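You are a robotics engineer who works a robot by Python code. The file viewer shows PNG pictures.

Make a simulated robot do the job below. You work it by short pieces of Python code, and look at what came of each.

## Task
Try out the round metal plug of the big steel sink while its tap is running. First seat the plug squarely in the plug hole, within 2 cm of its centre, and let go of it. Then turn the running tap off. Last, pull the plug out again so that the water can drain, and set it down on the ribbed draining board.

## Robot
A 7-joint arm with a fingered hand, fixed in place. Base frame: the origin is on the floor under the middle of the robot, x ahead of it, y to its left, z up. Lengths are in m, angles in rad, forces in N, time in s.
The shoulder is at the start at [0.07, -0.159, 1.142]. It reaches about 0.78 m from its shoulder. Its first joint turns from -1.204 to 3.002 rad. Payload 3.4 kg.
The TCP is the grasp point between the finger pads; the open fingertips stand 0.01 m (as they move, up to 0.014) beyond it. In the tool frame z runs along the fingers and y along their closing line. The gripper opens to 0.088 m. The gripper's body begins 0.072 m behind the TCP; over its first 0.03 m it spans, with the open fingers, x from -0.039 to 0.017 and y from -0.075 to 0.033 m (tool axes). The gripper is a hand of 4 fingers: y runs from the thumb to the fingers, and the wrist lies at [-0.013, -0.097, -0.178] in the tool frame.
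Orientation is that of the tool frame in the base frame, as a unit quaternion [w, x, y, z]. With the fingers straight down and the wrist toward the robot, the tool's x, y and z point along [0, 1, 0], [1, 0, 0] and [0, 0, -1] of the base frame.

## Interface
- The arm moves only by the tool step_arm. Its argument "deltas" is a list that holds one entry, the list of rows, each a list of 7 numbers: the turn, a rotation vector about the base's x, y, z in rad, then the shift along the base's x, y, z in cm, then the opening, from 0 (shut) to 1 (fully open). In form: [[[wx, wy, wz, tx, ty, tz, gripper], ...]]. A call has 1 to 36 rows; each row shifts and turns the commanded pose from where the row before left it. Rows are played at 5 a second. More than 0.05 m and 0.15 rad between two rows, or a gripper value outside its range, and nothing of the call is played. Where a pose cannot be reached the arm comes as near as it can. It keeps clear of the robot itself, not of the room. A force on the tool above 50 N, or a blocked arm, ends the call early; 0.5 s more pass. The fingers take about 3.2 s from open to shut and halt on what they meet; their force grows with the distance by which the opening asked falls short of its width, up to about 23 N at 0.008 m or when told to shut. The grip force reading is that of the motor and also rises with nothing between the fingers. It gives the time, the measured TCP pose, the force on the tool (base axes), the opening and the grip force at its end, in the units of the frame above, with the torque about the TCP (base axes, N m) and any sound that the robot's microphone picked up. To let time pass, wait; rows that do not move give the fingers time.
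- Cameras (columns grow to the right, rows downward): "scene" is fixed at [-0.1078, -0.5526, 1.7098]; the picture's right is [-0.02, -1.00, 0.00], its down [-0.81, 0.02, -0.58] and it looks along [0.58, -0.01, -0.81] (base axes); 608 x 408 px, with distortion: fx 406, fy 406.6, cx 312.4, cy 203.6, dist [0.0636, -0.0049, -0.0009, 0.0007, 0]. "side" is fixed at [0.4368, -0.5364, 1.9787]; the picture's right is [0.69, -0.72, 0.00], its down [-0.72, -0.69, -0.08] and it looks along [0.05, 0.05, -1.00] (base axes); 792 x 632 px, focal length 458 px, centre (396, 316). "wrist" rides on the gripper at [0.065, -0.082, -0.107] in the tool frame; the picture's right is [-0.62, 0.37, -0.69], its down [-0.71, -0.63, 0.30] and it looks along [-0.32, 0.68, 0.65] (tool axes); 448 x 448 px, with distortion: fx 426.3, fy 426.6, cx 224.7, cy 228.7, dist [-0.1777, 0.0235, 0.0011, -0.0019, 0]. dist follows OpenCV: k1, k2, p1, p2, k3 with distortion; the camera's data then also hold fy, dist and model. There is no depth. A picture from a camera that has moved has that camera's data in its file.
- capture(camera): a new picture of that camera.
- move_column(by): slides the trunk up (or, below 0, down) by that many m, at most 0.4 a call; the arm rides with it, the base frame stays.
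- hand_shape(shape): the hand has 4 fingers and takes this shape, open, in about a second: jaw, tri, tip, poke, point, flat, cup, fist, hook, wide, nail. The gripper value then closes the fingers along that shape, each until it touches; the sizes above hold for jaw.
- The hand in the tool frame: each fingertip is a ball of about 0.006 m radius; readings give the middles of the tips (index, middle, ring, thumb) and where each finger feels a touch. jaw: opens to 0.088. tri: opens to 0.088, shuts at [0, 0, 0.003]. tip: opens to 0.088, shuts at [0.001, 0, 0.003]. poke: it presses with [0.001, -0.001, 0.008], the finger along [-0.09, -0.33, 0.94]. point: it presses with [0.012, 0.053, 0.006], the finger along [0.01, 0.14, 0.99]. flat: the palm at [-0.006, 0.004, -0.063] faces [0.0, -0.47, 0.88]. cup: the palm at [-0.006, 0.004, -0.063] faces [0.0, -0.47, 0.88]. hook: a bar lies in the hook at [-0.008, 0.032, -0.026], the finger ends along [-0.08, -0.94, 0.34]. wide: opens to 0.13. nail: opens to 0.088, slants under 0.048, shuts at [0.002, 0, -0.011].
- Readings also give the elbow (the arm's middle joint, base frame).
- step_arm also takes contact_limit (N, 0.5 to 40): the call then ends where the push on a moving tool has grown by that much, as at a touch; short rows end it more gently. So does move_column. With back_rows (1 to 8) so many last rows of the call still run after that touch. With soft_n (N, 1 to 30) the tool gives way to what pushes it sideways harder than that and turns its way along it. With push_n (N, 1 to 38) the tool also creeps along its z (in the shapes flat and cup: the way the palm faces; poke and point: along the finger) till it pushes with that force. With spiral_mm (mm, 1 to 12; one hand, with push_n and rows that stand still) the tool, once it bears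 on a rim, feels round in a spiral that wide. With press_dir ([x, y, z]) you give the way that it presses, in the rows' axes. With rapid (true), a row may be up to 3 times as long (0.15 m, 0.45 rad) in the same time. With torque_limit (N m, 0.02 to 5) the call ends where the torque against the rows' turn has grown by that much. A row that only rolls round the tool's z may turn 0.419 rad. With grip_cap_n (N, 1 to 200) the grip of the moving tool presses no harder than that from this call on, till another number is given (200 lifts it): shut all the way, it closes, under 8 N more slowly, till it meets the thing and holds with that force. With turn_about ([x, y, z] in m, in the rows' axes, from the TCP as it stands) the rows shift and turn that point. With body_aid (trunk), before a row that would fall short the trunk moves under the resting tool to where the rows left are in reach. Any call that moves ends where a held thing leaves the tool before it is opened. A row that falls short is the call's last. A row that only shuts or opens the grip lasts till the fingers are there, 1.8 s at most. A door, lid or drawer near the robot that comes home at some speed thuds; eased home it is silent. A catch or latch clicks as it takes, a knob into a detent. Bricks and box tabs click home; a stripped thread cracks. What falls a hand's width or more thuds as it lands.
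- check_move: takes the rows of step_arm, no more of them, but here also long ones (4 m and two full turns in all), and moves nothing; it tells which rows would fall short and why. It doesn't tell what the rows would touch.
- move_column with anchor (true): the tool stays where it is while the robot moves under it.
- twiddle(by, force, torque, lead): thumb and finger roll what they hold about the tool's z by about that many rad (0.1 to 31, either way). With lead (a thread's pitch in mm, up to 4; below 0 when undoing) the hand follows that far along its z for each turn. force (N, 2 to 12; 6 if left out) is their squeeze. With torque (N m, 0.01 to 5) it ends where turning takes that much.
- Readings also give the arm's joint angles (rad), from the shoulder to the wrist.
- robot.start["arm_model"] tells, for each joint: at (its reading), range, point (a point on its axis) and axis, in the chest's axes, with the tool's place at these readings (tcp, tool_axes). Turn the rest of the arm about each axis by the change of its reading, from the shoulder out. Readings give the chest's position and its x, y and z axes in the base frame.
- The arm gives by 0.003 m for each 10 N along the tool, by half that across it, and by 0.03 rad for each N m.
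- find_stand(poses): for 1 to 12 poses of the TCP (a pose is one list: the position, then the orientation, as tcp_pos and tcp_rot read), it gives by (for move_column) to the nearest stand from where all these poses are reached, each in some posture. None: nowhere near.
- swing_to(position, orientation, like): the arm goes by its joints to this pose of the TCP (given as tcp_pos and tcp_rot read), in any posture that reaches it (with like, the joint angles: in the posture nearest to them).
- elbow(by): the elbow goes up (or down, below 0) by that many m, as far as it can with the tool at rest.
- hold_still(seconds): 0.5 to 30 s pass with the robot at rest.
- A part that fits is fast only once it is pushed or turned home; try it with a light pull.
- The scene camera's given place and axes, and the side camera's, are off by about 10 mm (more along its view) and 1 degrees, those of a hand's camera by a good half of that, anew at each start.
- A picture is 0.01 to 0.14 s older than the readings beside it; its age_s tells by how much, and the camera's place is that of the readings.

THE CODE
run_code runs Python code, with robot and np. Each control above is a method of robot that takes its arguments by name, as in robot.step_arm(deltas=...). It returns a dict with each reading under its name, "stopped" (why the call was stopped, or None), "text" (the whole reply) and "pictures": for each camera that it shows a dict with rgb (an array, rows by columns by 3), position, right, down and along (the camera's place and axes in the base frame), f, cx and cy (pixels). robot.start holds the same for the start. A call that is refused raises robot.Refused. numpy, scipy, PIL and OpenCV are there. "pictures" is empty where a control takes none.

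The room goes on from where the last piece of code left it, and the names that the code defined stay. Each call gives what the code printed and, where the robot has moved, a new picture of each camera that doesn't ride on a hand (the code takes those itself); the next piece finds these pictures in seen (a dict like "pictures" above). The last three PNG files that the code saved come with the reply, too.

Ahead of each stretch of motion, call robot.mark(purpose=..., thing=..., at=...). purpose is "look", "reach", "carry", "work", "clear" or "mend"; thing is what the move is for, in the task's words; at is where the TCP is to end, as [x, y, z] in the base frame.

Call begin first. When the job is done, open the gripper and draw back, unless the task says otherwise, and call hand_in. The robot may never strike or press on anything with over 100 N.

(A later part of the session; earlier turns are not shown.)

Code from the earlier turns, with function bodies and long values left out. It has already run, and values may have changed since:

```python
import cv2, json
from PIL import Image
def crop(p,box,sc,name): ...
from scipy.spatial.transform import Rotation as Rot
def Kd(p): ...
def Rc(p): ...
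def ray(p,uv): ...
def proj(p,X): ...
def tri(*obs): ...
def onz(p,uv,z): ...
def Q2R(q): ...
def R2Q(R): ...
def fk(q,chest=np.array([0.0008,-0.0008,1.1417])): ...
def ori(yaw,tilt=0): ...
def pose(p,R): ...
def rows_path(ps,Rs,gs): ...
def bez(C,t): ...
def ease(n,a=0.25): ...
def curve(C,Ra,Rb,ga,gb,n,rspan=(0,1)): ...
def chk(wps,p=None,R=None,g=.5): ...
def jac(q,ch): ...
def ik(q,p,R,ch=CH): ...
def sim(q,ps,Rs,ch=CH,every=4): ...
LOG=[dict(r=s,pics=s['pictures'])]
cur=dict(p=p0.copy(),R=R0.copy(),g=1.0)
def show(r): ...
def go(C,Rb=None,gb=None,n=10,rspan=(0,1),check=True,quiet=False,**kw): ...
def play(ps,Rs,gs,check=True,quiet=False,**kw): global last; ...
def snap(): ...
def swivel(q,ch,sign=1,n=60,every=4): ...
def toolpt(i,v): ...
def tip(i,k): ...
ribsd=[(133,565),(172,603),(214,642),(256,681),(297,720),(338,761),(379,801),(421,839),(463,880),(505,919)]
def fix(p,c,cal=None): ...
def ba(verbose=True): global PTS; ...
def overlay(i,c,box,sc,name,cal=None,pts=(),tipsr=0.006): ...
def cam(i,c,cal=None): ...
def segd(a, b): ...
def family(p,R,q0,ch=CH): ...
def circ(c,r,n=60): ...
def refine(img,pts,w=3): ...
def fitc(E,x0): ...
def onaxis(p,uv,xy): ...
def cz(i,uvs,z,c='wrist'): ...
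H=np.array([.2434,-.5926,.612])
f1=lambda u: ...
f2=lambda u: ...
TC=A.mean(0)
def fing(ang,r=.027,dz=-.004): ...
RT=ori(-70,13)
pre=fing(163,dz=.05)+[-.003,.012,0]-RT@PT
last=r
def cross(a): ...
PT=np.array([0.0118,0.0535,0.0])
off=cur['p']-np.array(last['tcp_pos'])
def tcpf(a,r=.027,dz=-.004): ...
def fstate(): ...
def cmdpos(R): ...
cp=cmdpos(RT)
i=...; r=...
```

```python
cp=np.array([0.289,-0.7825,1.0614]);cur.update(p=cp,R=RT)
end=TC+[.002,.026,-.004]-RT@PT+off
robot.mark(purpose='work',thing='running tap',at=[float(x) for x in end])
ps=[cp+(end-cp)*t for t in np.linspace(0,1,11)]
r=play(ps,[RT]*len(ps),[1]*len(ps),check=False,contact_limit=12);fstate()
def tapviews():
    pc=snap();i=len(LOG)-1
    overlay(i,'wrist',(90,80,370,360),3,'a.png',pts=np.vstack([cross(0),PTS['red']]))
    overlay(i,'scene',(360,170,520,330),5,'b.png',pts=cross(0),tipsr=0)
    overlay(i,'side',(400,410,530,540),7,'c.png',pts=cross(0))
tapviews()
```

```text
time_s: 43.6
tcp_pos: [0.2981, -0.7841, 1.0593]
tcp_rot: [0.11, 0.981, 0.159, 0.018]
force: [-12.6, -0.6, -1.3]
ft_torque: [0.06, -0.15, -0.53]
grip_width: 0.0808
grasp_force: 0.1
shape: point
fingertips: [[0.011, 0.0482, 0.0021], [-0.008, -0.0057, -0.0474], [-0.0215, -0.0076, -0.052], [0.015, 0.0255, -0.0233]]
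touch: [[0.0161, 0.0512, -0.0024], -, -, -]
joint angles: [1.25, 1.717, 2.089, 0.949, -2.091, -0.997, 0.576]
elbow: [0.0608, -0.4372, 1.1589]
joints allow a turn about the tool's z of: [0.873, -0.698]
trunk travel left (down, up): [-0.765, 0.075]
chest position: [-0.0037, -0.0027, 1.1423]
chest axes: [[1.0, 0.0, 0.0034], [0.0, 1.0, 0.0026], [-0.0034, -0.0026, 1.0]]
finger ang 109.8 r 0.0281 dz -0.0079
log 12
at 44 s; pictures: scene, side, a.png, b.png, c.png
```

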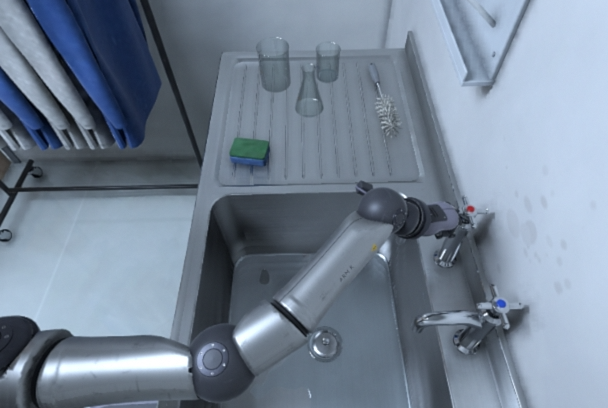

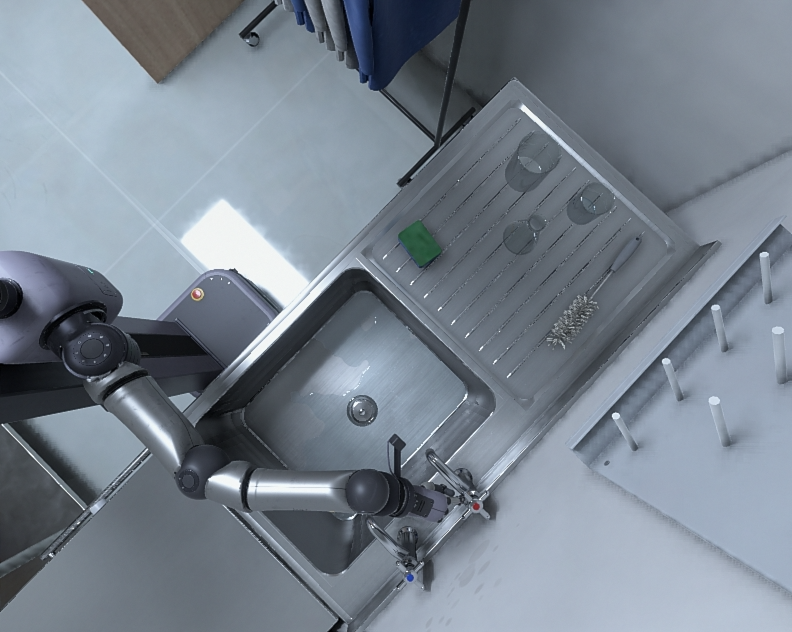

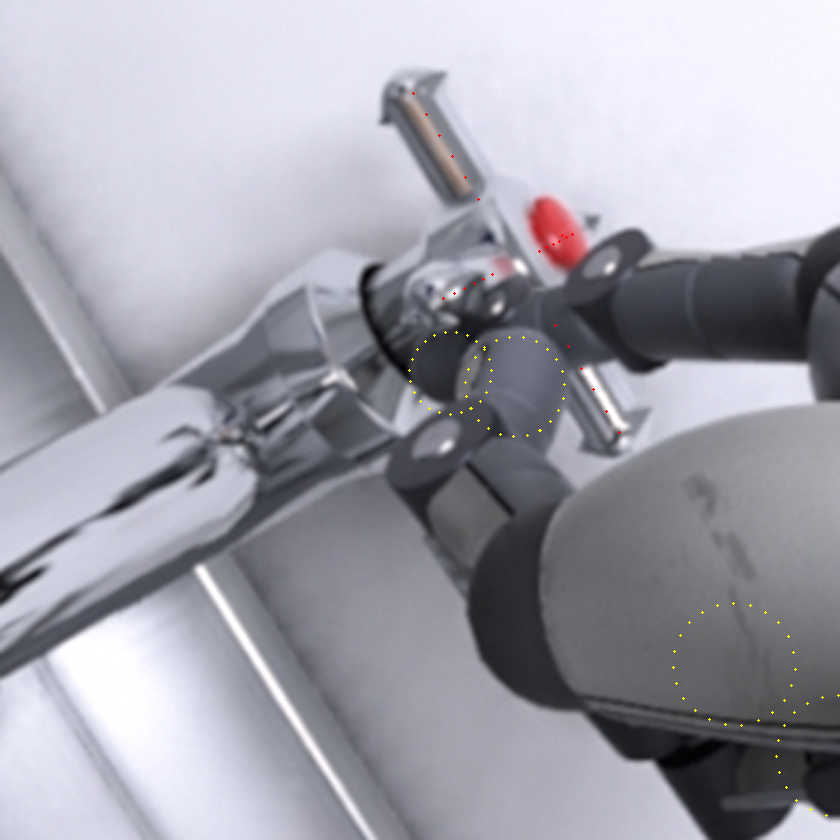

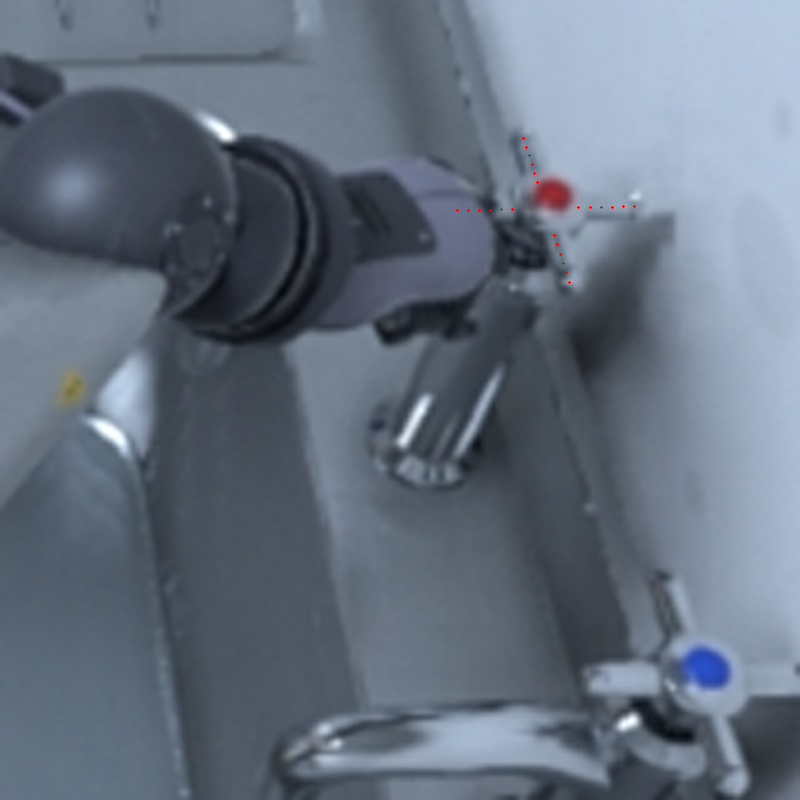

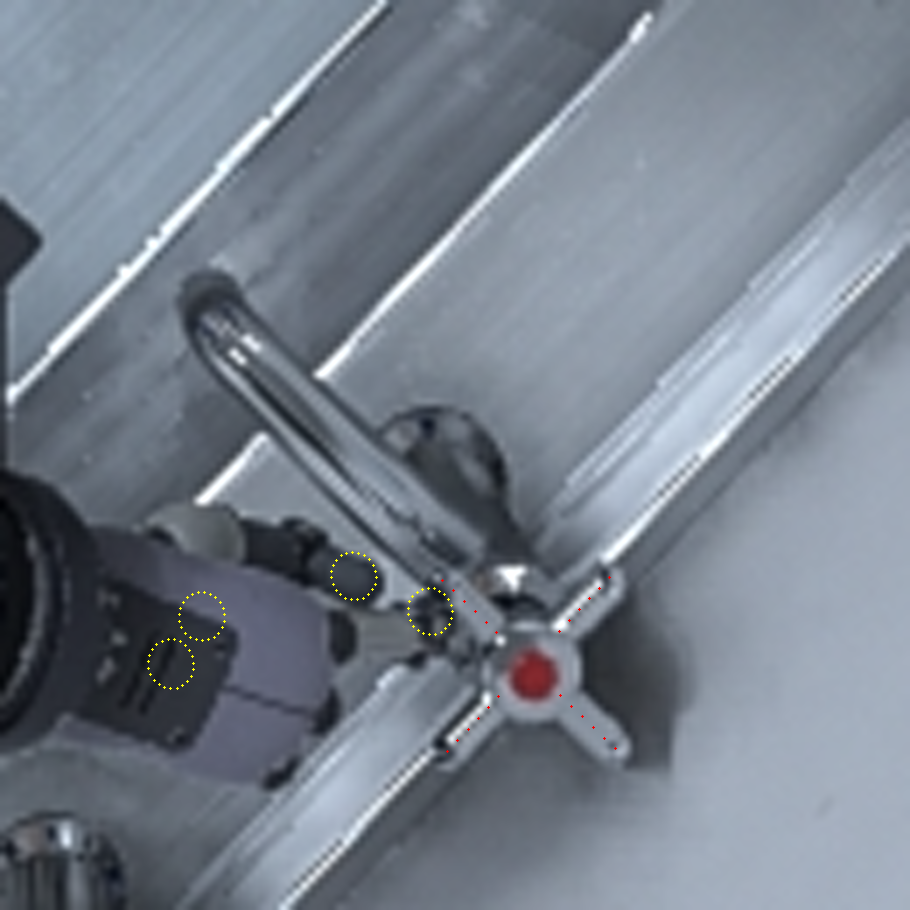

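```python
def topview(p,c,half=.05,n=450):
    xs=np.linspace(-half,half,n);X,Y=np.meshgrid(xs,-xs);P=np.c_[X.ravel()+c[0],Y.ravel()+c[1],np.full(n*n,c[2])]
    uv=proj(p,P).reshape(n,n,2).astype(np.float32);im=cv2.remap(np.ascontiguousarray(p['rgb']),uv[...,0],uv[...,1],cv2.INTER_CUBIC)
    im[n//2,::4]=(255,0,0);im[::4,n//2]=(255,0,0);return im
BC=TC+PTS['blue']-PTS['red']
pc=snap();i=len(LOG)-1
Image.fromarray(np.vstack([np.hstack([topview(cam(i,c),BC),topview(cam(i,c),TC)]) for c in ('side','scene')])).save('a.png')
up=tcpf(135,r=.04,dz=.05)
ps,Rs,gs=curve([cur['p'],cur['p']+[-.022,0,0],cur['p']+[-.026,.002,.004],up],RT,RT,1,1,6)
ps2,Rs2,gs2=curve([up,(0.255,-.66,1.15),(0.2446,-.585,1.13),(0.2446,-.5915,.93),(0.2446,-.5915,.675)],RT,ori(-45),1,.5,20,rspan=(0,.7))
sim(last['joint angles'],ps+ps2[1:],Rs+Rs2[1:],every=3)
print(robot.check_move(deltas=[rows_path(ps+ps2[1:],Rs+Rs2[1:],gs+gs2[1:])])['text'])
```

```text
log 13
[ 0.281 -0.78   1.08 ] [ 1.26  1.79  2.1   1.   -2.04 -1.01  0.51] el [ 0.041 -0.437  1.167] wr [ 0.223 -0.658  1.231]
[ 0.277 -0.779  1.115] [ 1.28  1.74  2.27  0.95 -2.12 -1.13  0.42] el [ 0.05  -0.438  1.168] wr [ 0.219 -0.657  1.267]
[ 0.271 -0.746  1.124] [ 1.3   1.87  2.2   1.17 -2.04 -1.18  0.5 ] el [ 0.017 -0.432  1.175] wr [ 0.21  -0.628  1.278]
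[ 0.255 -0.651  1.107] [ 1.38  2.14  2.04  1.67 -1.92 -1.23  0.66] el [-0.055 -0.407  1.18 ] wr [ 0.187 -0.548  1.269]
[ 0.247 -0.604  1.004] [ 1.45  2.28  1.71  1.91 -1.95 -1.    0.72] el [-0.089 -0.388  1.166] wr [ 0.173 -0.519  1.173]
[ 0.245 -0.593  0.888] [ 1.48  2.23  1.35  1.85 -2.02 -0.7   0.69] el [-0.08  -0.396  1.15 ] wr [ 0.168 -0.527  1.064]
[ 0.245 -0.591  0.772] [ 1.63  2.07  0.91  1.64 -2.25 -0.42  0.88] el [-0.043 -0.415  1.118] wr [ 0.167 -0.532  0.95 ]
[ 0.245 -0.591  0.69 ] [ 2.04  2.    0.39  1.41 -2.5  -0.29  1.09] el [-0.012 -0.418  1.071] wr [ 0.167 -0.532  0.868]
[ 0.245 -0.592  0.675] [ 2.15  2.    0.28  1.35 -2.52 -0.27  1.09] el [-0.007 -0.416  1.059] wr [ 0.167 -0.532  0.853]
every row is in reach
fingertips at the last pose, as now bent (base frame): [[0.289, -0.62, 0.673], [0.235, -0.593, 0.722], [0.225, -0.601, 0.726], [0.274, -0.6, 0.697]]
at 46 s; pictures: scene, side, a.png
```

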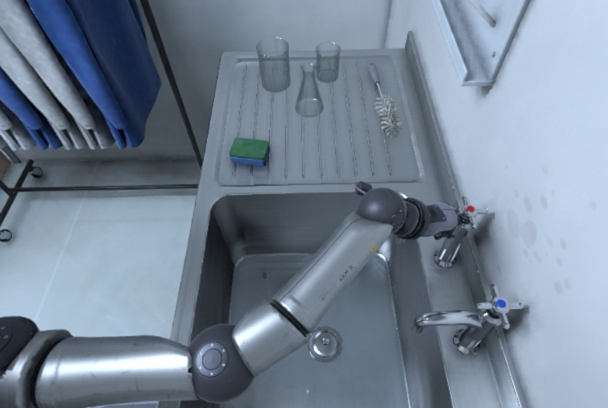

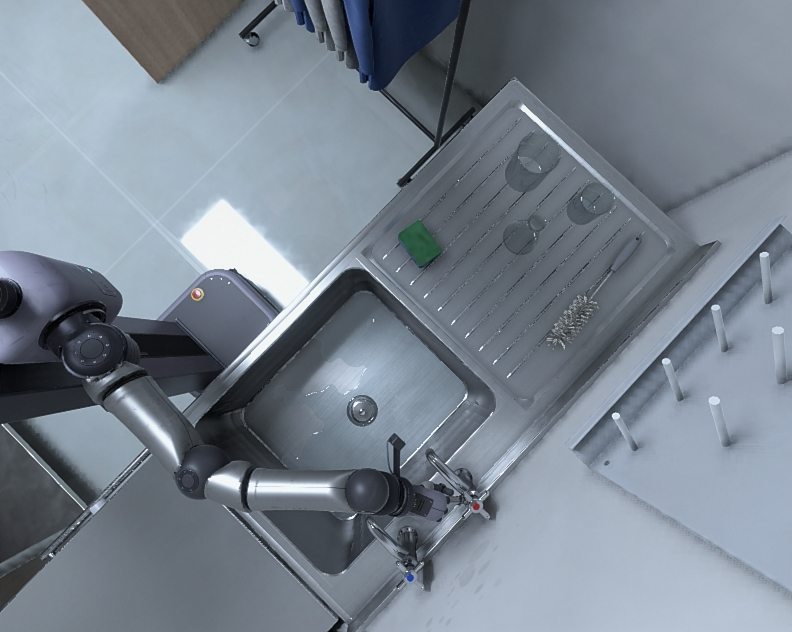

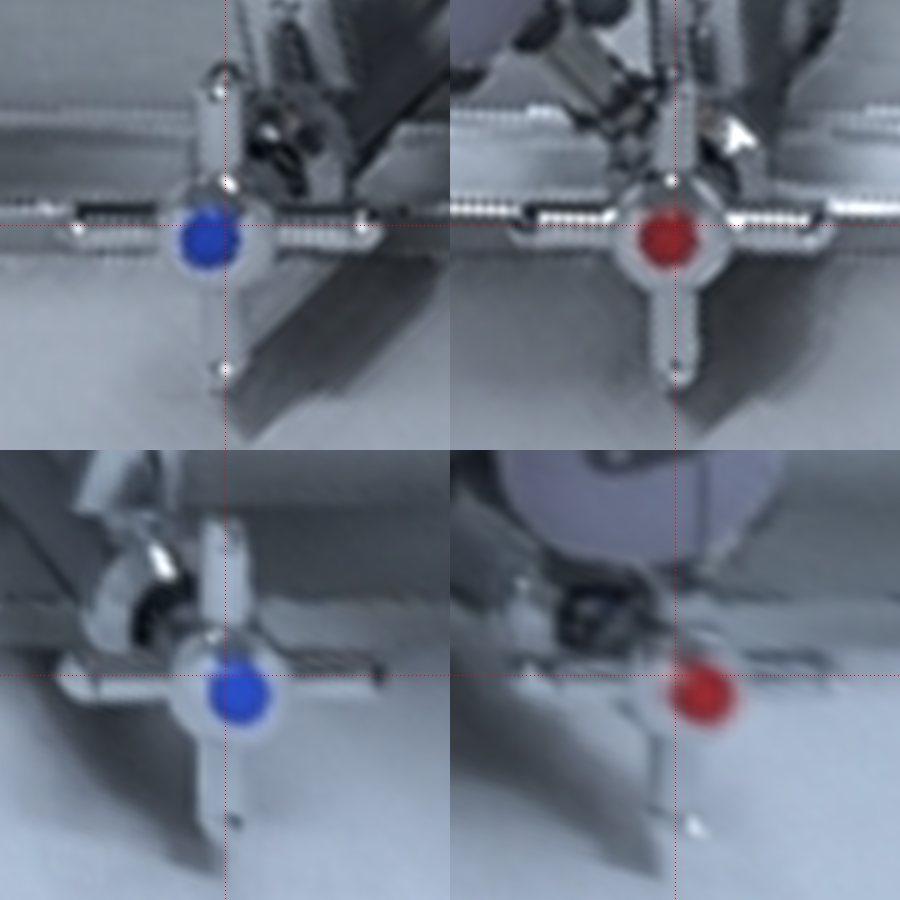

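```python
end=cur['p']+[.004,-.001,0]
robot.mark(purpose='work',thing='running tap',at=[float(x) for x in end])
ps=[cur['p']+(end-cur['p'])*t for t in np.linspace(0,1,4)]
r=play(ps,[RT]*len(ps),[1]*len(ps),check=False);fstate()
pc=snap();i=len(LOG)-1
Image.fromarray(np.vstack([np.hstack([topview(cam(i,c),BC),topview(cam(i,c),TC)]) for c in ('side','scene')])).save('a.png')
overlay(i,'wrist',(90,80,370,360),3,'b.png',pts=np.vstack([cross(0),PTS['red']]))
```

```text
time_s: 47.0
tcp_pos: [0.2991, -0.785, 1.0581]
tcp_rot: [0.107, 0.982, 0.156, 0.015]
force: [-18.4, 6.7, -4.0]
ft_torque: [0.12, -0.16, -0.61]
grip_width: 0.0808
grasp_force: 0.1
shape: point
fingertips: [[0.0104, 0.0514, 0.0015], [-0.008, -0.0057, -0.0474], [-0.0215, -0.0076, -0.052], [0.015, 0.0255, -0.0233]]
touch: [[0.0139, 0.0515, -0.0062], -, -, -]
joint angles: [1.251, 1.696, 2.096, 0.927, -2.103, -1.007, 0.571]
elbow: [0.0627, -0.436, 1.1595]
joints allow a turn about the tool's z of: [0.873, -0.698]
trunk travel left (down, up): [-0.765, 0.075]
chest position: [-0.0062, -0.0025, 1.1419]
chest axes: [[1.0, -0.0004, 0.0047], [0.0004, 1.0, 0.002], [-0.0047, -0.002, 1.0]]
finger ang 110.6 r 0.0238 dz -0.0082
log 14
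at 47 s; pictures: scene, side, a.png, b.png
```

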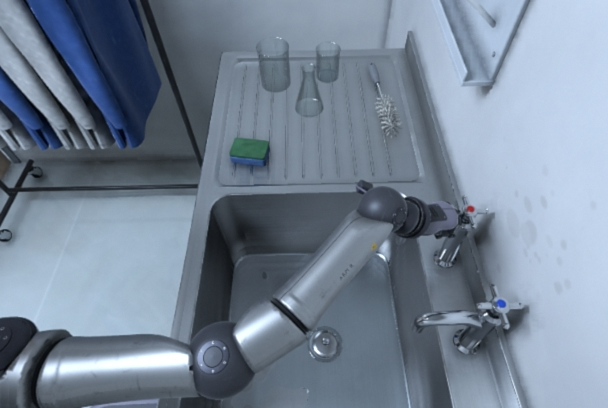

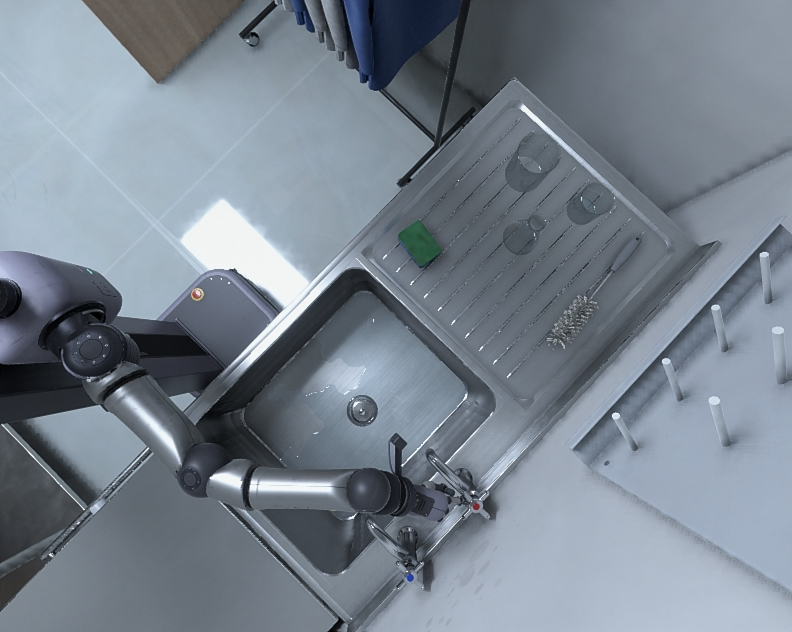

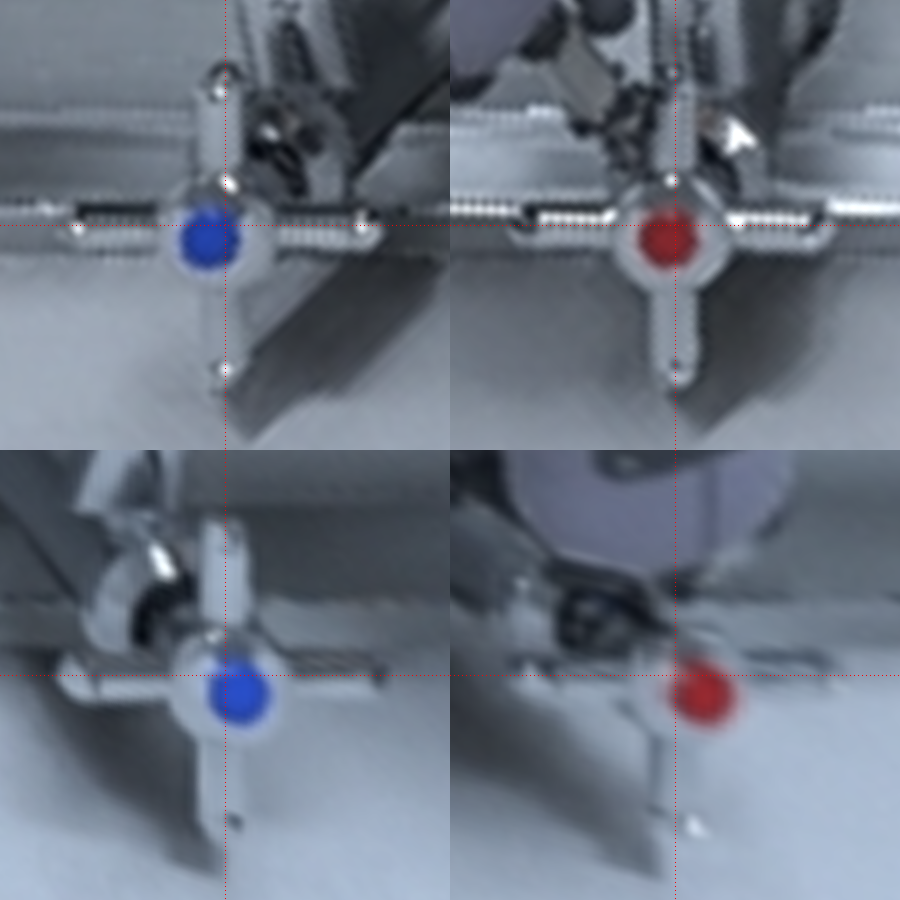

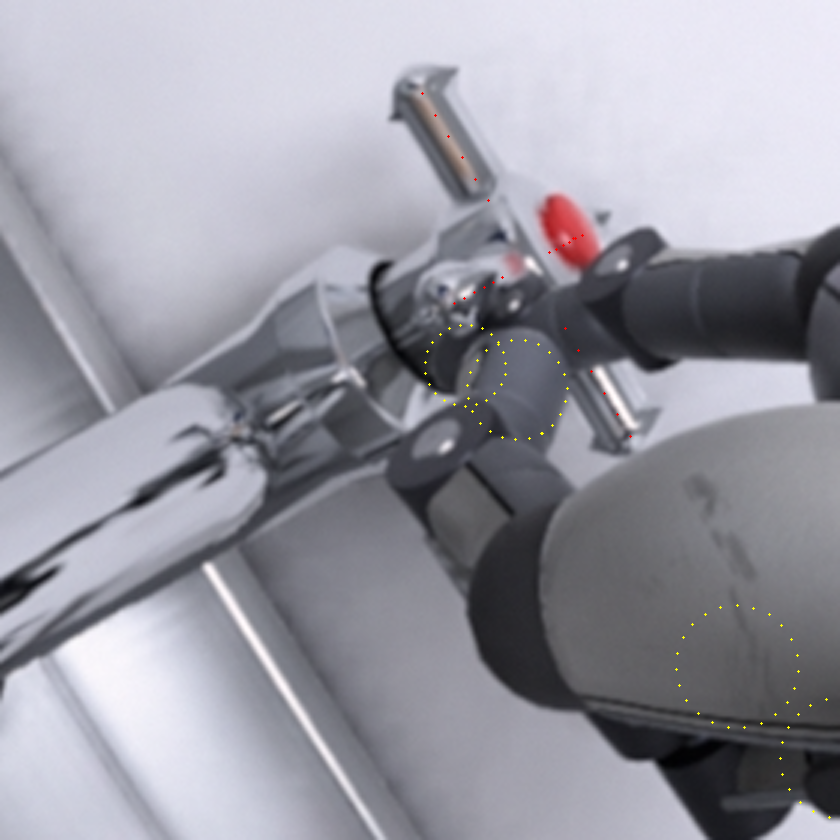

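```python
from scipy.interpolate import CubicSpline, PchipInterpolator
def spline(W,Rb,gb,steps,rspan=(0,1)):
    W=np.array([cur['p']]+list(W),float);d=np.r_[0,np.cumsum(np.linalg.norm(np.diff(W,axis=0),axis=1))];cs=PchipInterpolator(d,W)
    T=np.linspace(0,d[-1],800);L=np.r_[0,np.cumsum(np.linalg.norm(np.diff(cs(T),axis=0),axis=1))]
    u=np.r_[0,np.cumsum(steps)];u=u/u[-1];ps=list(cs(np.interp(u*L[-1],L,T)))
    w=Rot.from_matrix(Rb@cur['R'].T).as_rotvec();ur=np.clip((u-rspan[0])/(rspan[1]-rspan[0]),0,1);ur=ur*ur*(3-2*ur)
    print('max step',np.linalg.norm(np.diff(ps,axis=0),axis=1).max())
    return ps,[Rot.from_rotvec(w*x).as_matrix()@cur['R'] for x in ur],[cur['g']+(gb-cur['g'])*x for x in u]
c=cur['p']
ps,Rs,gs=spline([c+[-.02,.001,.001],c+[-.034,.02,.016],(0.262,-.70,1.10),(0.25,-.62,1.055),(0.2446,-.593,.92),(0.2446,-.5915,.69)],ori(-45),1,[6,9,12,18,26,34,40,42,42,42,42,42,42,42,42,42,36,26,16,6],rspan=(.1,.75))
robot.mark(purpose='reach',thing='plug',at=[0.2446,-0.5915,0.6345])
r=play(ps,Rs,gs,quiet=True);print(r['tcp_pos'],r['force'],r['elbow'],r['joint angles'],r['stopped'])
if not r['stopped']:
    r=robot.hand_shape(shape='tri');last=r;show(r)
pc=snap();i=len(LOG)-1
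overlay(i,'wrist',(0,170,300,448),3,'a.png',pts=np.vstack([circ(H,.0474),circ(H+[0,0,.0076],.0346)]))
overlay(i,'scene',(360,170,530,360),5,'b.png',pts=cross(0),tipsr=0)
```

```text
max step 0.04025162289435801
[0.2442, -0.5933, 0.6893] [0.2, -0.2, -0.3] [-0.0085, -0.4201, 1.0753] [2.021, 1.974, 0.384, 1.408, -2.553, -0.274, 1.175] None
time_s: 52.4
tcp_pos: [0.244, -0.5935, 0.6893]
tcp_rot: [0.0, 0.924, 0.382, 0.003]
force: [0.2, -0.1, -0.3]
ft_torque: [-0.03, -0.02, -0.01]
grip_width: 0.0793
grasp_force: 0.1
shape: tri
fingertips: [[0.0064, 0.0494, 0.0022], [-0.0066, 0.0462, 0.0038], [-0.0209, -0.0057, -0.0473], [0.0005, -0.0467, 0.0015]]
joint angles: [2.021, 1.976, 0.384, 1.408, -2.553, -0.274, 1.175]
elbow: [-0.0073, -0.4186, 1.0782]
trunk travel left (down, up): [-0.765, 0.075]
chest position: [-0.0005, -0.0023, 1.1418]
chest axes: [[1.0, 0.0, 0.0005], [0.0, 1.0, 0.0021], [-0.0005, -0.0021, 1.0]]
log 15
at 52 s; pictures: scene, side, a.png, b.png
```

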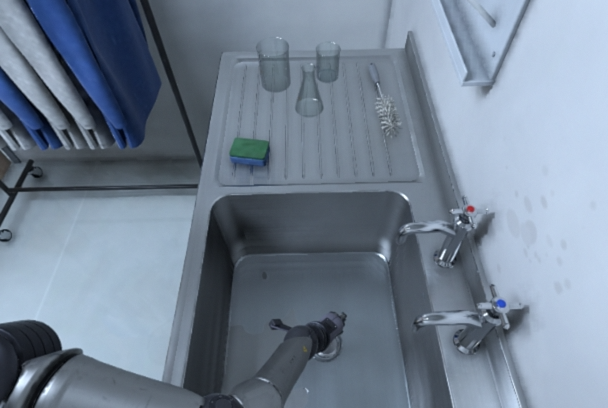

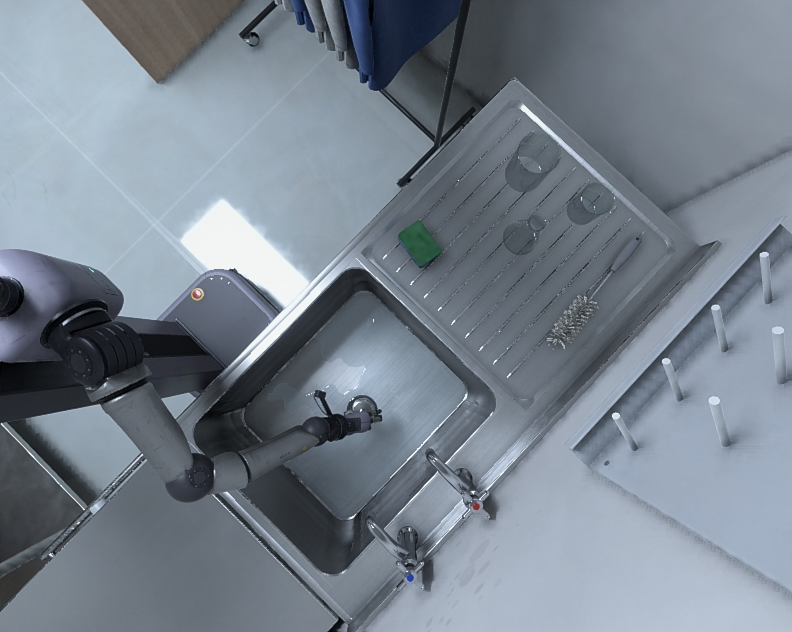

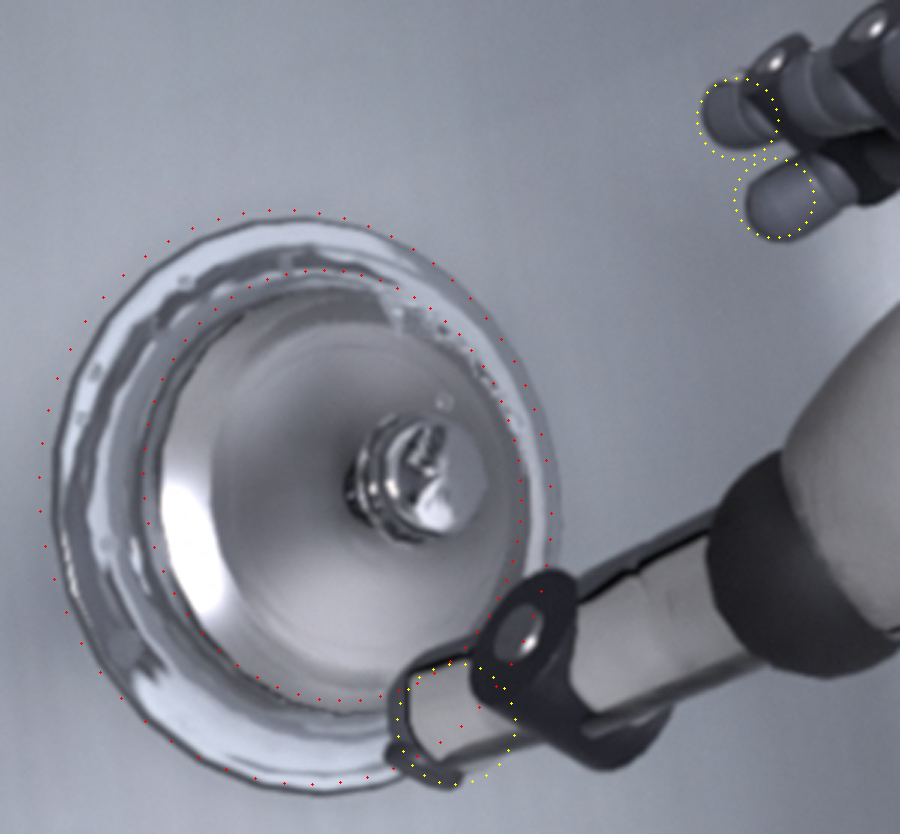

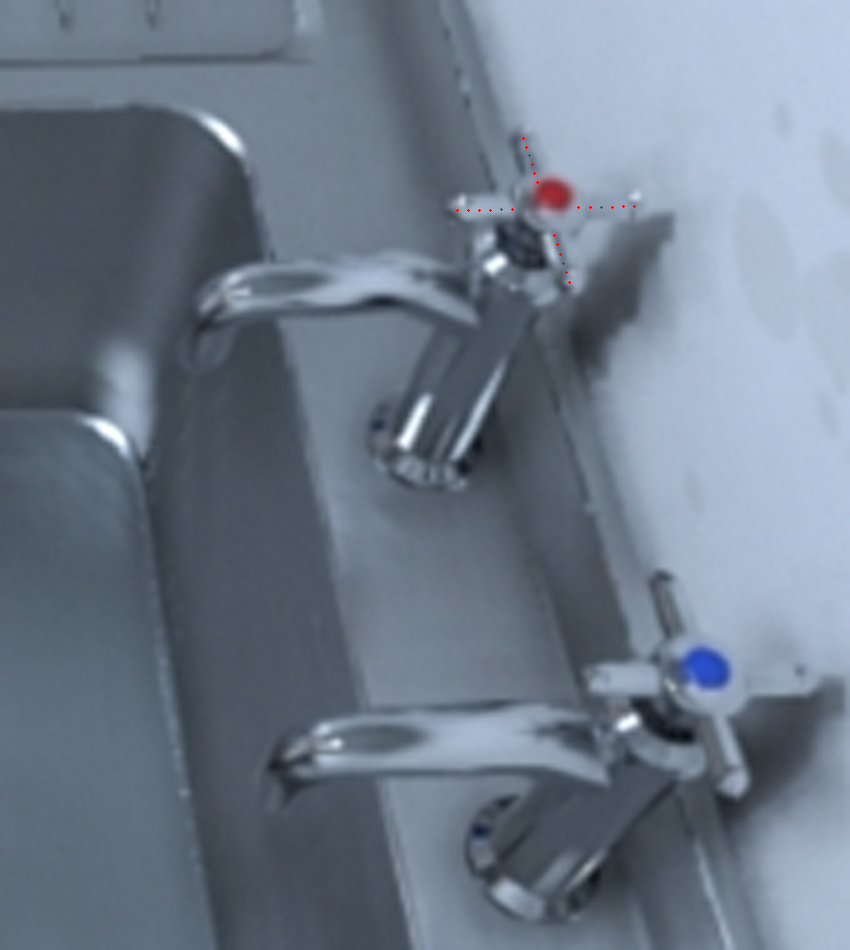

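```python
cur.update(p=np.array(last['tcp_pos']))
tgt=np.array([.2428,-.5905,.6348])
robot.mark(purpose='reach',thing='plug',at=[float(x) for x in tgt])
r=go([tgt+[0,0,.03],tgt],None,.45,9)
pc=snap();i=len(LOG)-1
overlay(i,'wrist',(0,170,300,448),3,'a.png',pts=np.vstack([circ(H,.0474),circ(H+[0,0,.0076],.0346)]))
for uv in ribsd[2:7]: print('rib',onz(cam(0,'side'),(340+uv[0]/3-.33,70+uv[1]/3-.33),0.895))
for uv in [(175,497),(238,452),(305,545),(243,592)]: print('sponge',onz(cam(0,'side'),(340+uv[0]/3-.33,70+uv[1]/3-.33),0.92))
```

```text
time_s: 54.9
tcp_pos: [0.2435, -0.5897, 0.6349]
tcp_rot: [0.001, 0.924, 0.382, 0.002]
force: [0.0, 0.1, 0.6]
ft_torque: [-0.02, -0.02, 0.03]
grip_width: 0.0387
grasp_force: 0.0
shape: tri
fingertips: [[0.0079, 0.0261, 0.0028], [-0.0078, 0.0247, 0.0031], [-0.0209, -0.0057, -0.0473], [-0.0007, -0.0261, 0.0025]]
joint angles: [2.409, 2.056, 0.045, 1.206, -2.609, -0.215, 1.115]
elbow: [0.0055, -0.4072, 1.026]
joints allow a turn about the tool's z of: [1.222, -0.698]
trunk travel left (down, up): [-0.765, 0.075]
chest position: [-0.0005, -0.0022, 1.1418]
chest axes: [[1.0, 0.0, 0.0005], [0.0, 1.0, 0.002], [-0.0005, -0.002, 1.0]]
log 16
rib [ 0.5768 -0.4564  0.895 ]
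rib [ 0.5775 -0.5017  0.895 ]
rib [ 0.5776 -0.5463  0.895 ]
rib [ 0.5766 -0.5918  0.895 ]
rib [ 0.5761 -0.6365  0.895 ]
sponge [ 0.6346 -0.3577  0.92  ]
sponge [ 0.6943 -0.3683  0.92  ]
sponge [ 0.6774 -0.4565  0.92  ]
sponge [ 0.6174 -0.4474  0.92  ]
at 55 s; pictures: scene, side, a.png
```

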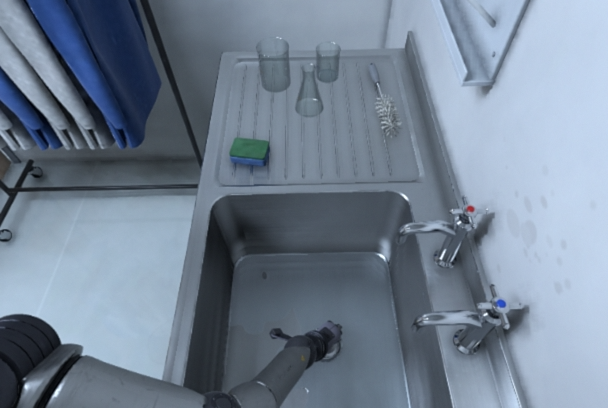

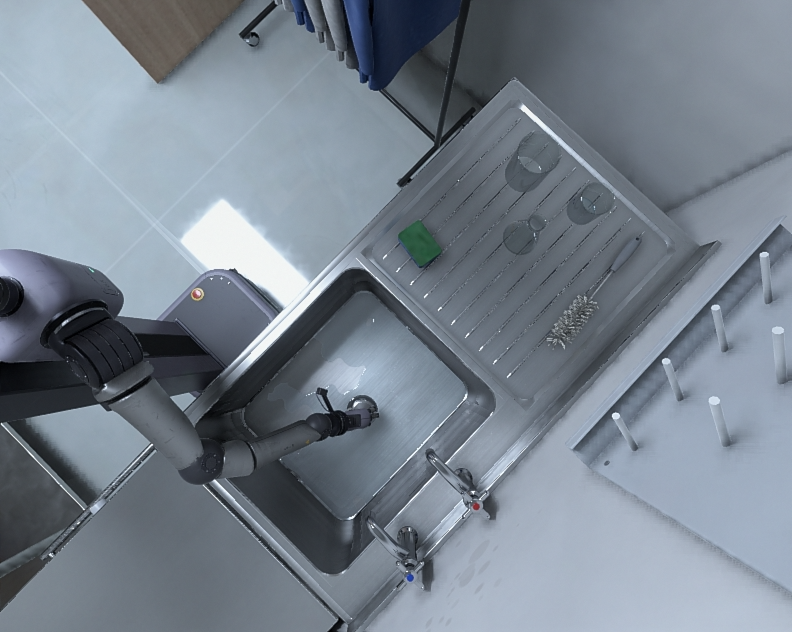

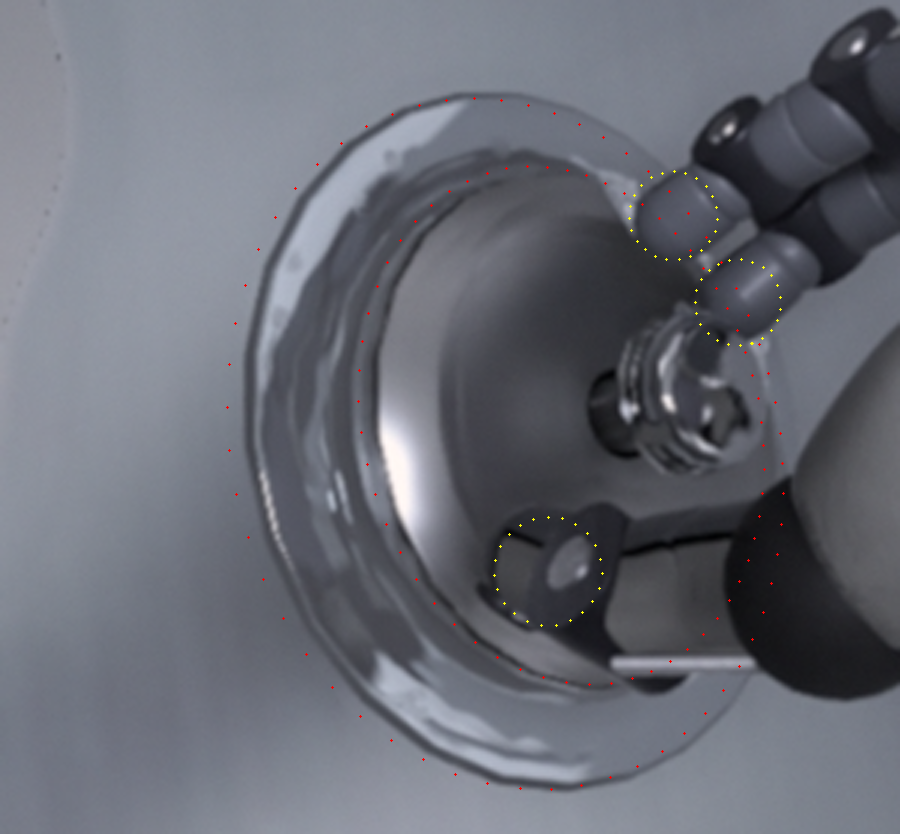

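```python
robot.mark(purpose='reach',thing='plug',at=[float(x) for x in tgt])
r=robot.step_arm(deltas=[[[0,0,0,0,0,0,0]]*2],grip_cap_n=12);last=r;cur['g']=0;show(r)
pc=snap();i=len(LOG)-1
overlay(i,'wrist',(0,170,300,448),3,'a.png')
def boardpath(x,yaw):
    return spline([(0.243,-.5905,.68),(0.265,-.585,.80),(0.37,-.563,.95),(0.50,-.541,.995),(x-.02,-.526,.975),(x,-.524,.95)],ori(yaw),0,[4,8,13,20,27,33,36,36,36,36,36,36,36,36,36,36,36,33,27,20,13,6],rspan=(.2,.9))
for x in (.62,.63,.64):
  for yaw in (-40,):
    ps,Rs,gs=boardpath(x,yaw);e=[ps[-1]-[0,0,.01*k] for k in range(1,5)]
    print(x,yaw,robot.check_move(deltas=[rows_path(ps+e,Rs+[Rs[-1]]*4,gs+[0]*4)])['text'].split('\n')[0])
ps,Rs,gs=boardpath(.625,-40);sim(last['joint angles'],ps+[ps[-1]-[0,0,.035]],Rs+[Rs[-1]],every=3)
```

```text
time_s: 57.4
tcp_pos: [0.2436, -0.5897, 0.6351]
tcp_rot: [0.001, 0.924, 0.382, 0.002]
force: [-0.3, -0.6, 1.5]
mean force: [-0.08, -0.03, 0.45]
ft_torque: [-0.01, 0.04, 0.0]
grip_width: 0.0066
grasp_force: 12.2
shape: tri
fingertips: [[0.007, 0.0066, 0.0033], [-0.0077, 0.0113, 0.004], [-0.0216, -0.0061, -0.0529], [-0.0004, -0.0096, 0.0024]]
touch: [[0.0044, 0.0067, -0.0009], [-0.0083, 0.0109, 0.0045], -, [0.0003, -0.0089, 0.002]]
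joint angles: [2.407, 2.056, 0.045, 1.206, -2.608, -0.215, 1.115]
elbow: [0.0055, -0.4072, 1.026]
joints allow a turn about the tool's z of: [1.222, -0.698]
trunk travel left (down, up): [-0.765, 0.075]
chest position: [-0.0005, -0.0022, 1.1418]
chest axes: [[1.0, 0.0, 0.0005], [0.0, 1.0, 0.002], [-0.0005, -0.002, 1.0]]
log 17
max step 0.03794565481714554
0.62 -40 every row is in reach
max step 0.03852973734391152
0.63 -40 every row is in reach
max step 0.03911641204671799
0.64 -40 would fall short: row 22 (row 22: the arm is stretched; short by 0.007 m and 0.0 rad; no clear posture reaches the last pose from here; it does with the tool turned by [0.052, -0.524, 0.0] rad about the base axes; with body_aid the robot looks for a place from which the rows are in reach)
max step 0.03823732789325683
[ 0.243 -0.59   0.661] [ 2.23  2.    0.18  1.3  -2.58 -0.24  1.16] el [-0.001 -0.415  1.051] wr [ 0.165 -0.531  0.839]
[ 0.251 -0.588  0.746] [ 1.66  1.99  0.79  1.58 -2.4  -0.36  1.08] el [-0.023 -0.422  1.114] wr [ 0.174 -0.529  0.924]
[ 0.288 -0.58   0.854] [ 1.45  2.07  1.28  1.78 -2.09 -0.63  0.81] el [-0.039 -0.417  1.148] wr [ 0.21  -0.521  1.031]
[ 0.358 -0.565  0.942] [ 1.47  1.94  1.56  1.76 -1.97 -0.94  0.72] el [-0.003 -0.43   1.15 ] wr [ 0.279 -0.509  1.12 ]
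[ 0.46  -0.547  0.99 ] [ 1.52  1.6   1.7   1.51 -1.97 -1.13  0.7 ] el [ 0.091 -0.439  1.145] wr [ 0.379 -0.493  1.168]
[ 0.57  -0.531  0.987] [ 1.53  1.18  1.71  1.03 -1.99 -1.11  0.62] el [ 0.203 -0.406  1.142] wr [ 0.487 -0.478  1.164]
[ 0.622 -0.524  0.955] [ 1.5   0.89  1.72  0.59 -1.95 -0.99  0.48] el [ 0.269 -0.357  1.132] wr [ 0.539 -0.472  1.133]
[ 0.625 -0.524  0.915] [ 1.42  0.83  1.72  0.49 -1.92 -0.9   0.46] el [ 0.278 -0.346  1.115] wr [ 0.543 -0.471  1.093]
at 58 s; pictures: scene, side, a.png
```

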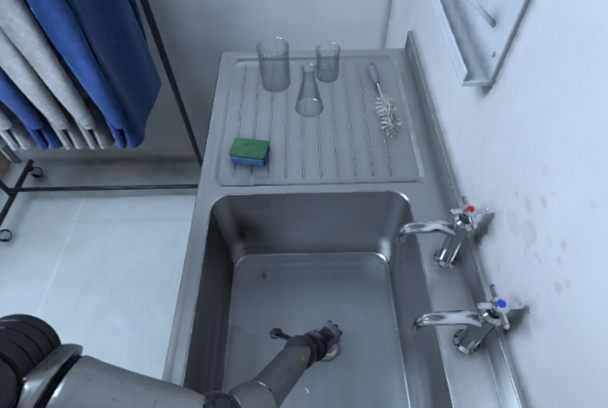

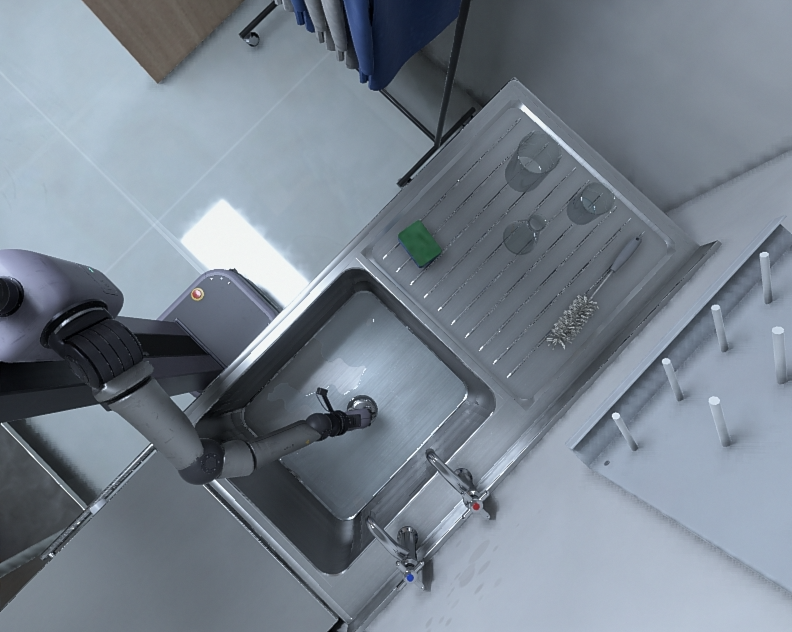

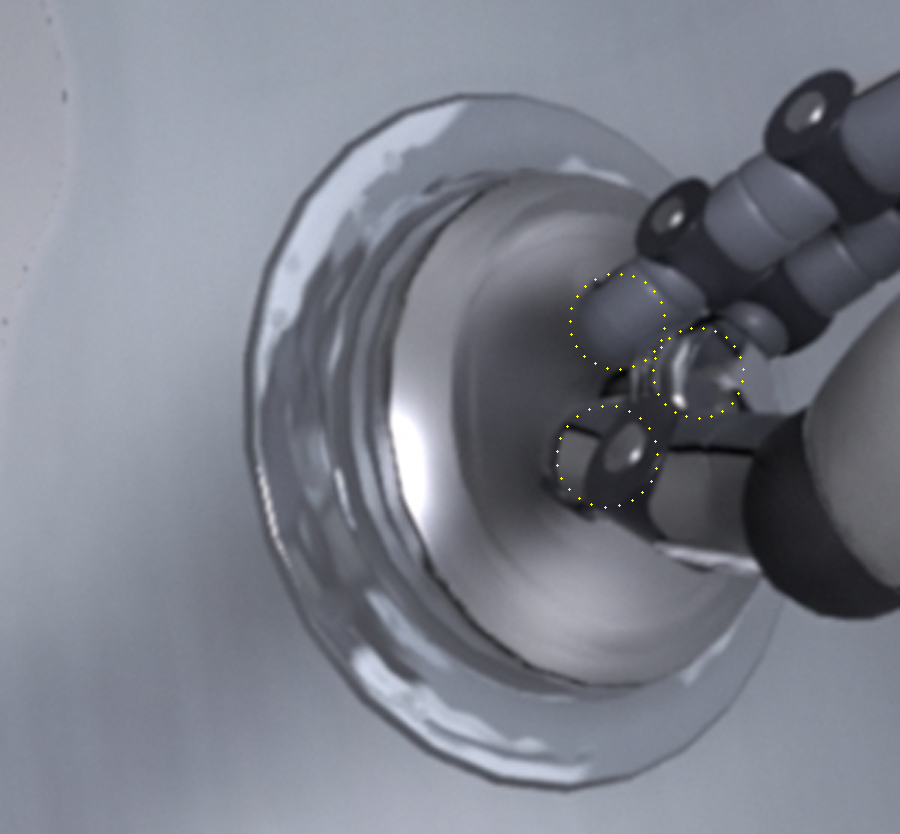

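```python
robot.mark(purpose='work',thing='plug',at=[0.2428,-0.5905,0.68])
r=go([(0.2428,-.5905,.68)],None,0,6)
pc=snap();i=len(LOG)-1
overlay(i,'wrist',(0,170,300,448),3,'a.png')
```

```text
time_s: 59.3
tcp_pos: [0.2419, -0.5884, 0.6793]
tcp_rot: [0.0, 0.924, 0.382, 0.003]
force: [0.0, -0.9, -1.2]
ft_torque: [0.0, -0.01, 0.0]
grip_width: 0.0067
grasp_force: 12.0
shape: tri
fingertips: [[0.007, 0.0066, 0.0033], [-0.0083, 0.0106, 0.004], [-0.0202, -0.0037, -0.0556], [0.0001, -0.0111, 0.002]]
touch: [[0.0055, 0.0082, -0.001], [-0.0072, 0.0101, 0.0041], -, [0.0004, -0.008, 0.001]]
joint angles: [2.094, 2.007, 0.335, 1.393, -2.571, -0.281, 1.147]
elbow: [-0.0124, -0.4168, 1.0649]
joints allow a turn about the tool's z of: [1.571, -0.873]
trunk travel left (down, up): [-0.765, 0.075]
chest position: [-0.0005, -0.0023, 1.1418]
chest axes: [[1.0, 0.0, 0.0005], [0.0, 1.0, 0.0021], [-0.0005, -0.0021, 1.0]]
log 18
at 59 s; pictures: scene, side, a.png
```

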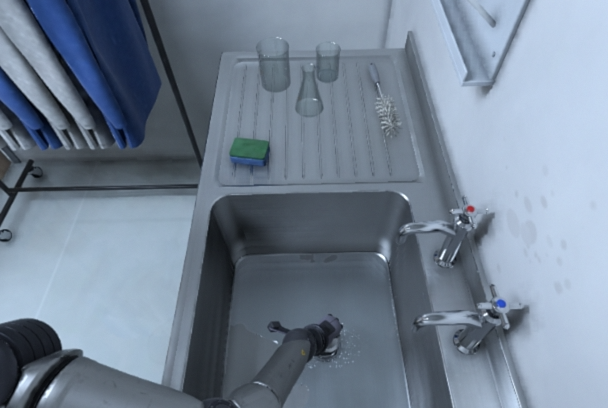

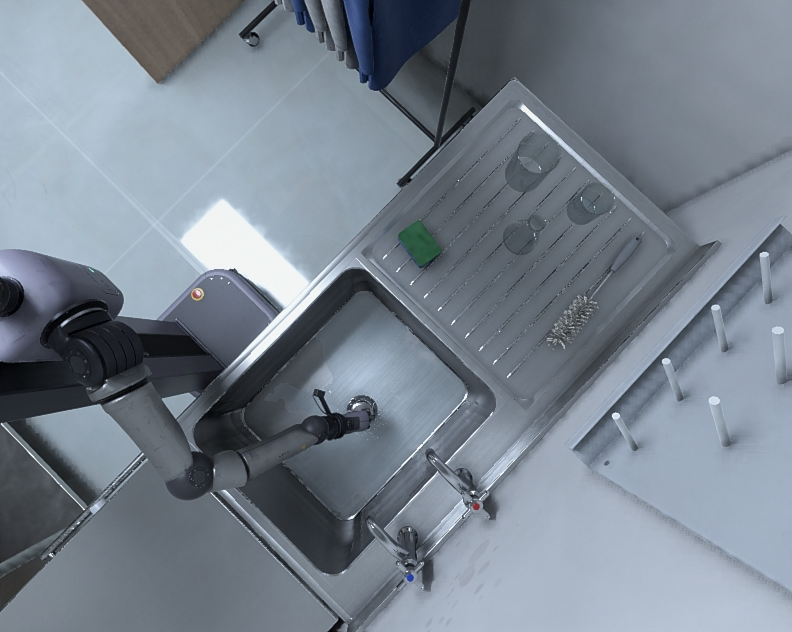

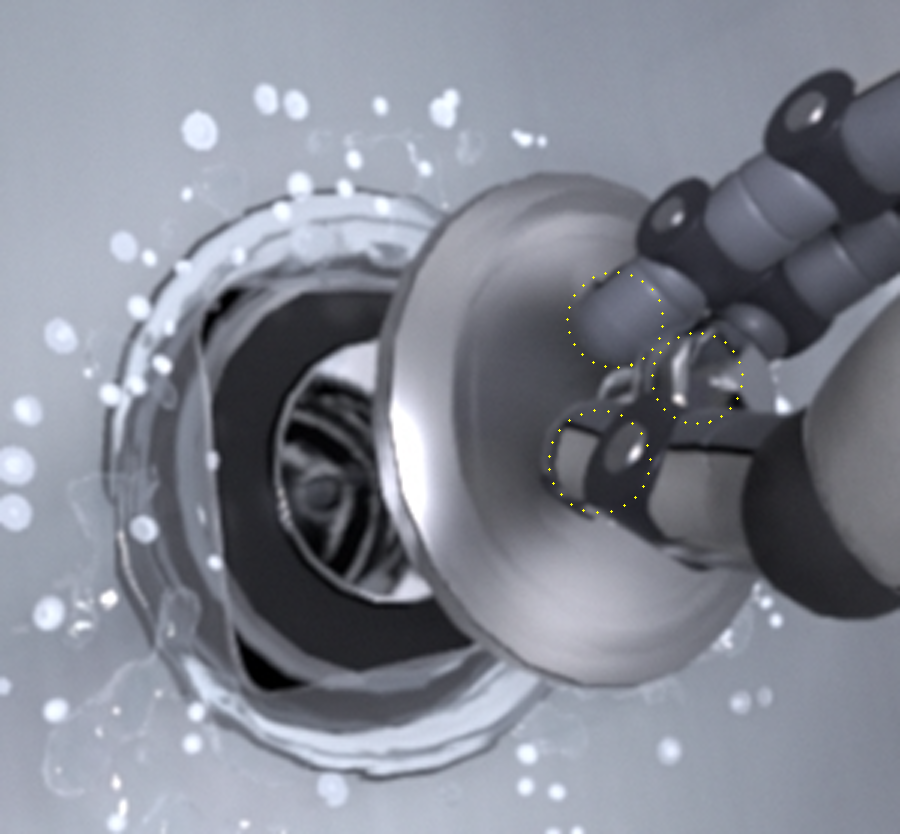

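```python
x=.626
ps,Rs,gs=spline([(0.265,-.585,.80),(0.37,-.563,.945),(0.50,-.541,.99),(x-.02,-.526,.97),(x,-.524,.945)],ori(-40),0,[6,14,23,31,36,36,36,36,36,36,36,36,36,36,33,27,20,13,6],rspan=(.1,.9))
robot.mark(purpose='carry',thing='plug',at=[x,-0.524,0.917])
r=play(ps,Rs,gs)
pc=snap();i=len(LOG)-1
ribs=np.array([(xx,yy,.895) for yy in (-.4564,-.5017,-.5463,-.5918) for xx in np.arange(.577,.75,.01)])
overlay(i,'wrist',(0,0,448,448),2,'a.png',pts=np.vstack([ribs,circ((x,-.524,.895),.0346)]))
overlay(i,'scene',(210,90,350,210),6,'b.png')
```

```text
max step 0.039782507335989994
time_s: 64.4
tcp_pos: [0.6278, -0.5213, 0.9452]
tcp_rot: [0.001, 0.906, 0.424, -0.001]
force: [0.7, 0.1, 0.0]
ft_torque: [0.03, -0.01, -0.02]
grip_width: 0.0065
grasp_force: 11.9
shape: tri
fingertips: [[0.007, 0.0066, 0.0033], [-0.0083, 0.0106, 0.004], [-0.0211, -0.003, -0.0548], [-0.0004, -0.0098, 0.0031]]
touch: [[0.0051, 0.0055, -0.0006], [-0.0067, 0.0093, 0.0042], -, [-0.0006, -0.0089, 0.0007]]
joint angles: [1.546, 0.864, 1.532, 0.565, -1.829, -0.939, 0.501]
elbow: [0.2752, -0.3539, 1.1373]
joints allow a turn about the tool's z of: [0.349, -0.349]
trunk travel left (down, up): [-0.765, 0.075]
chest position: [0.0015, -0.0017, 1.1416]
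chest axes: [[1.0, 0.0, -0.0009], [0.0, 1.0, 0.0019], [0.0009, -0.0019, 1.0]]
log 19
at 64 s; pictures: scene, side, a.png, b.png
```

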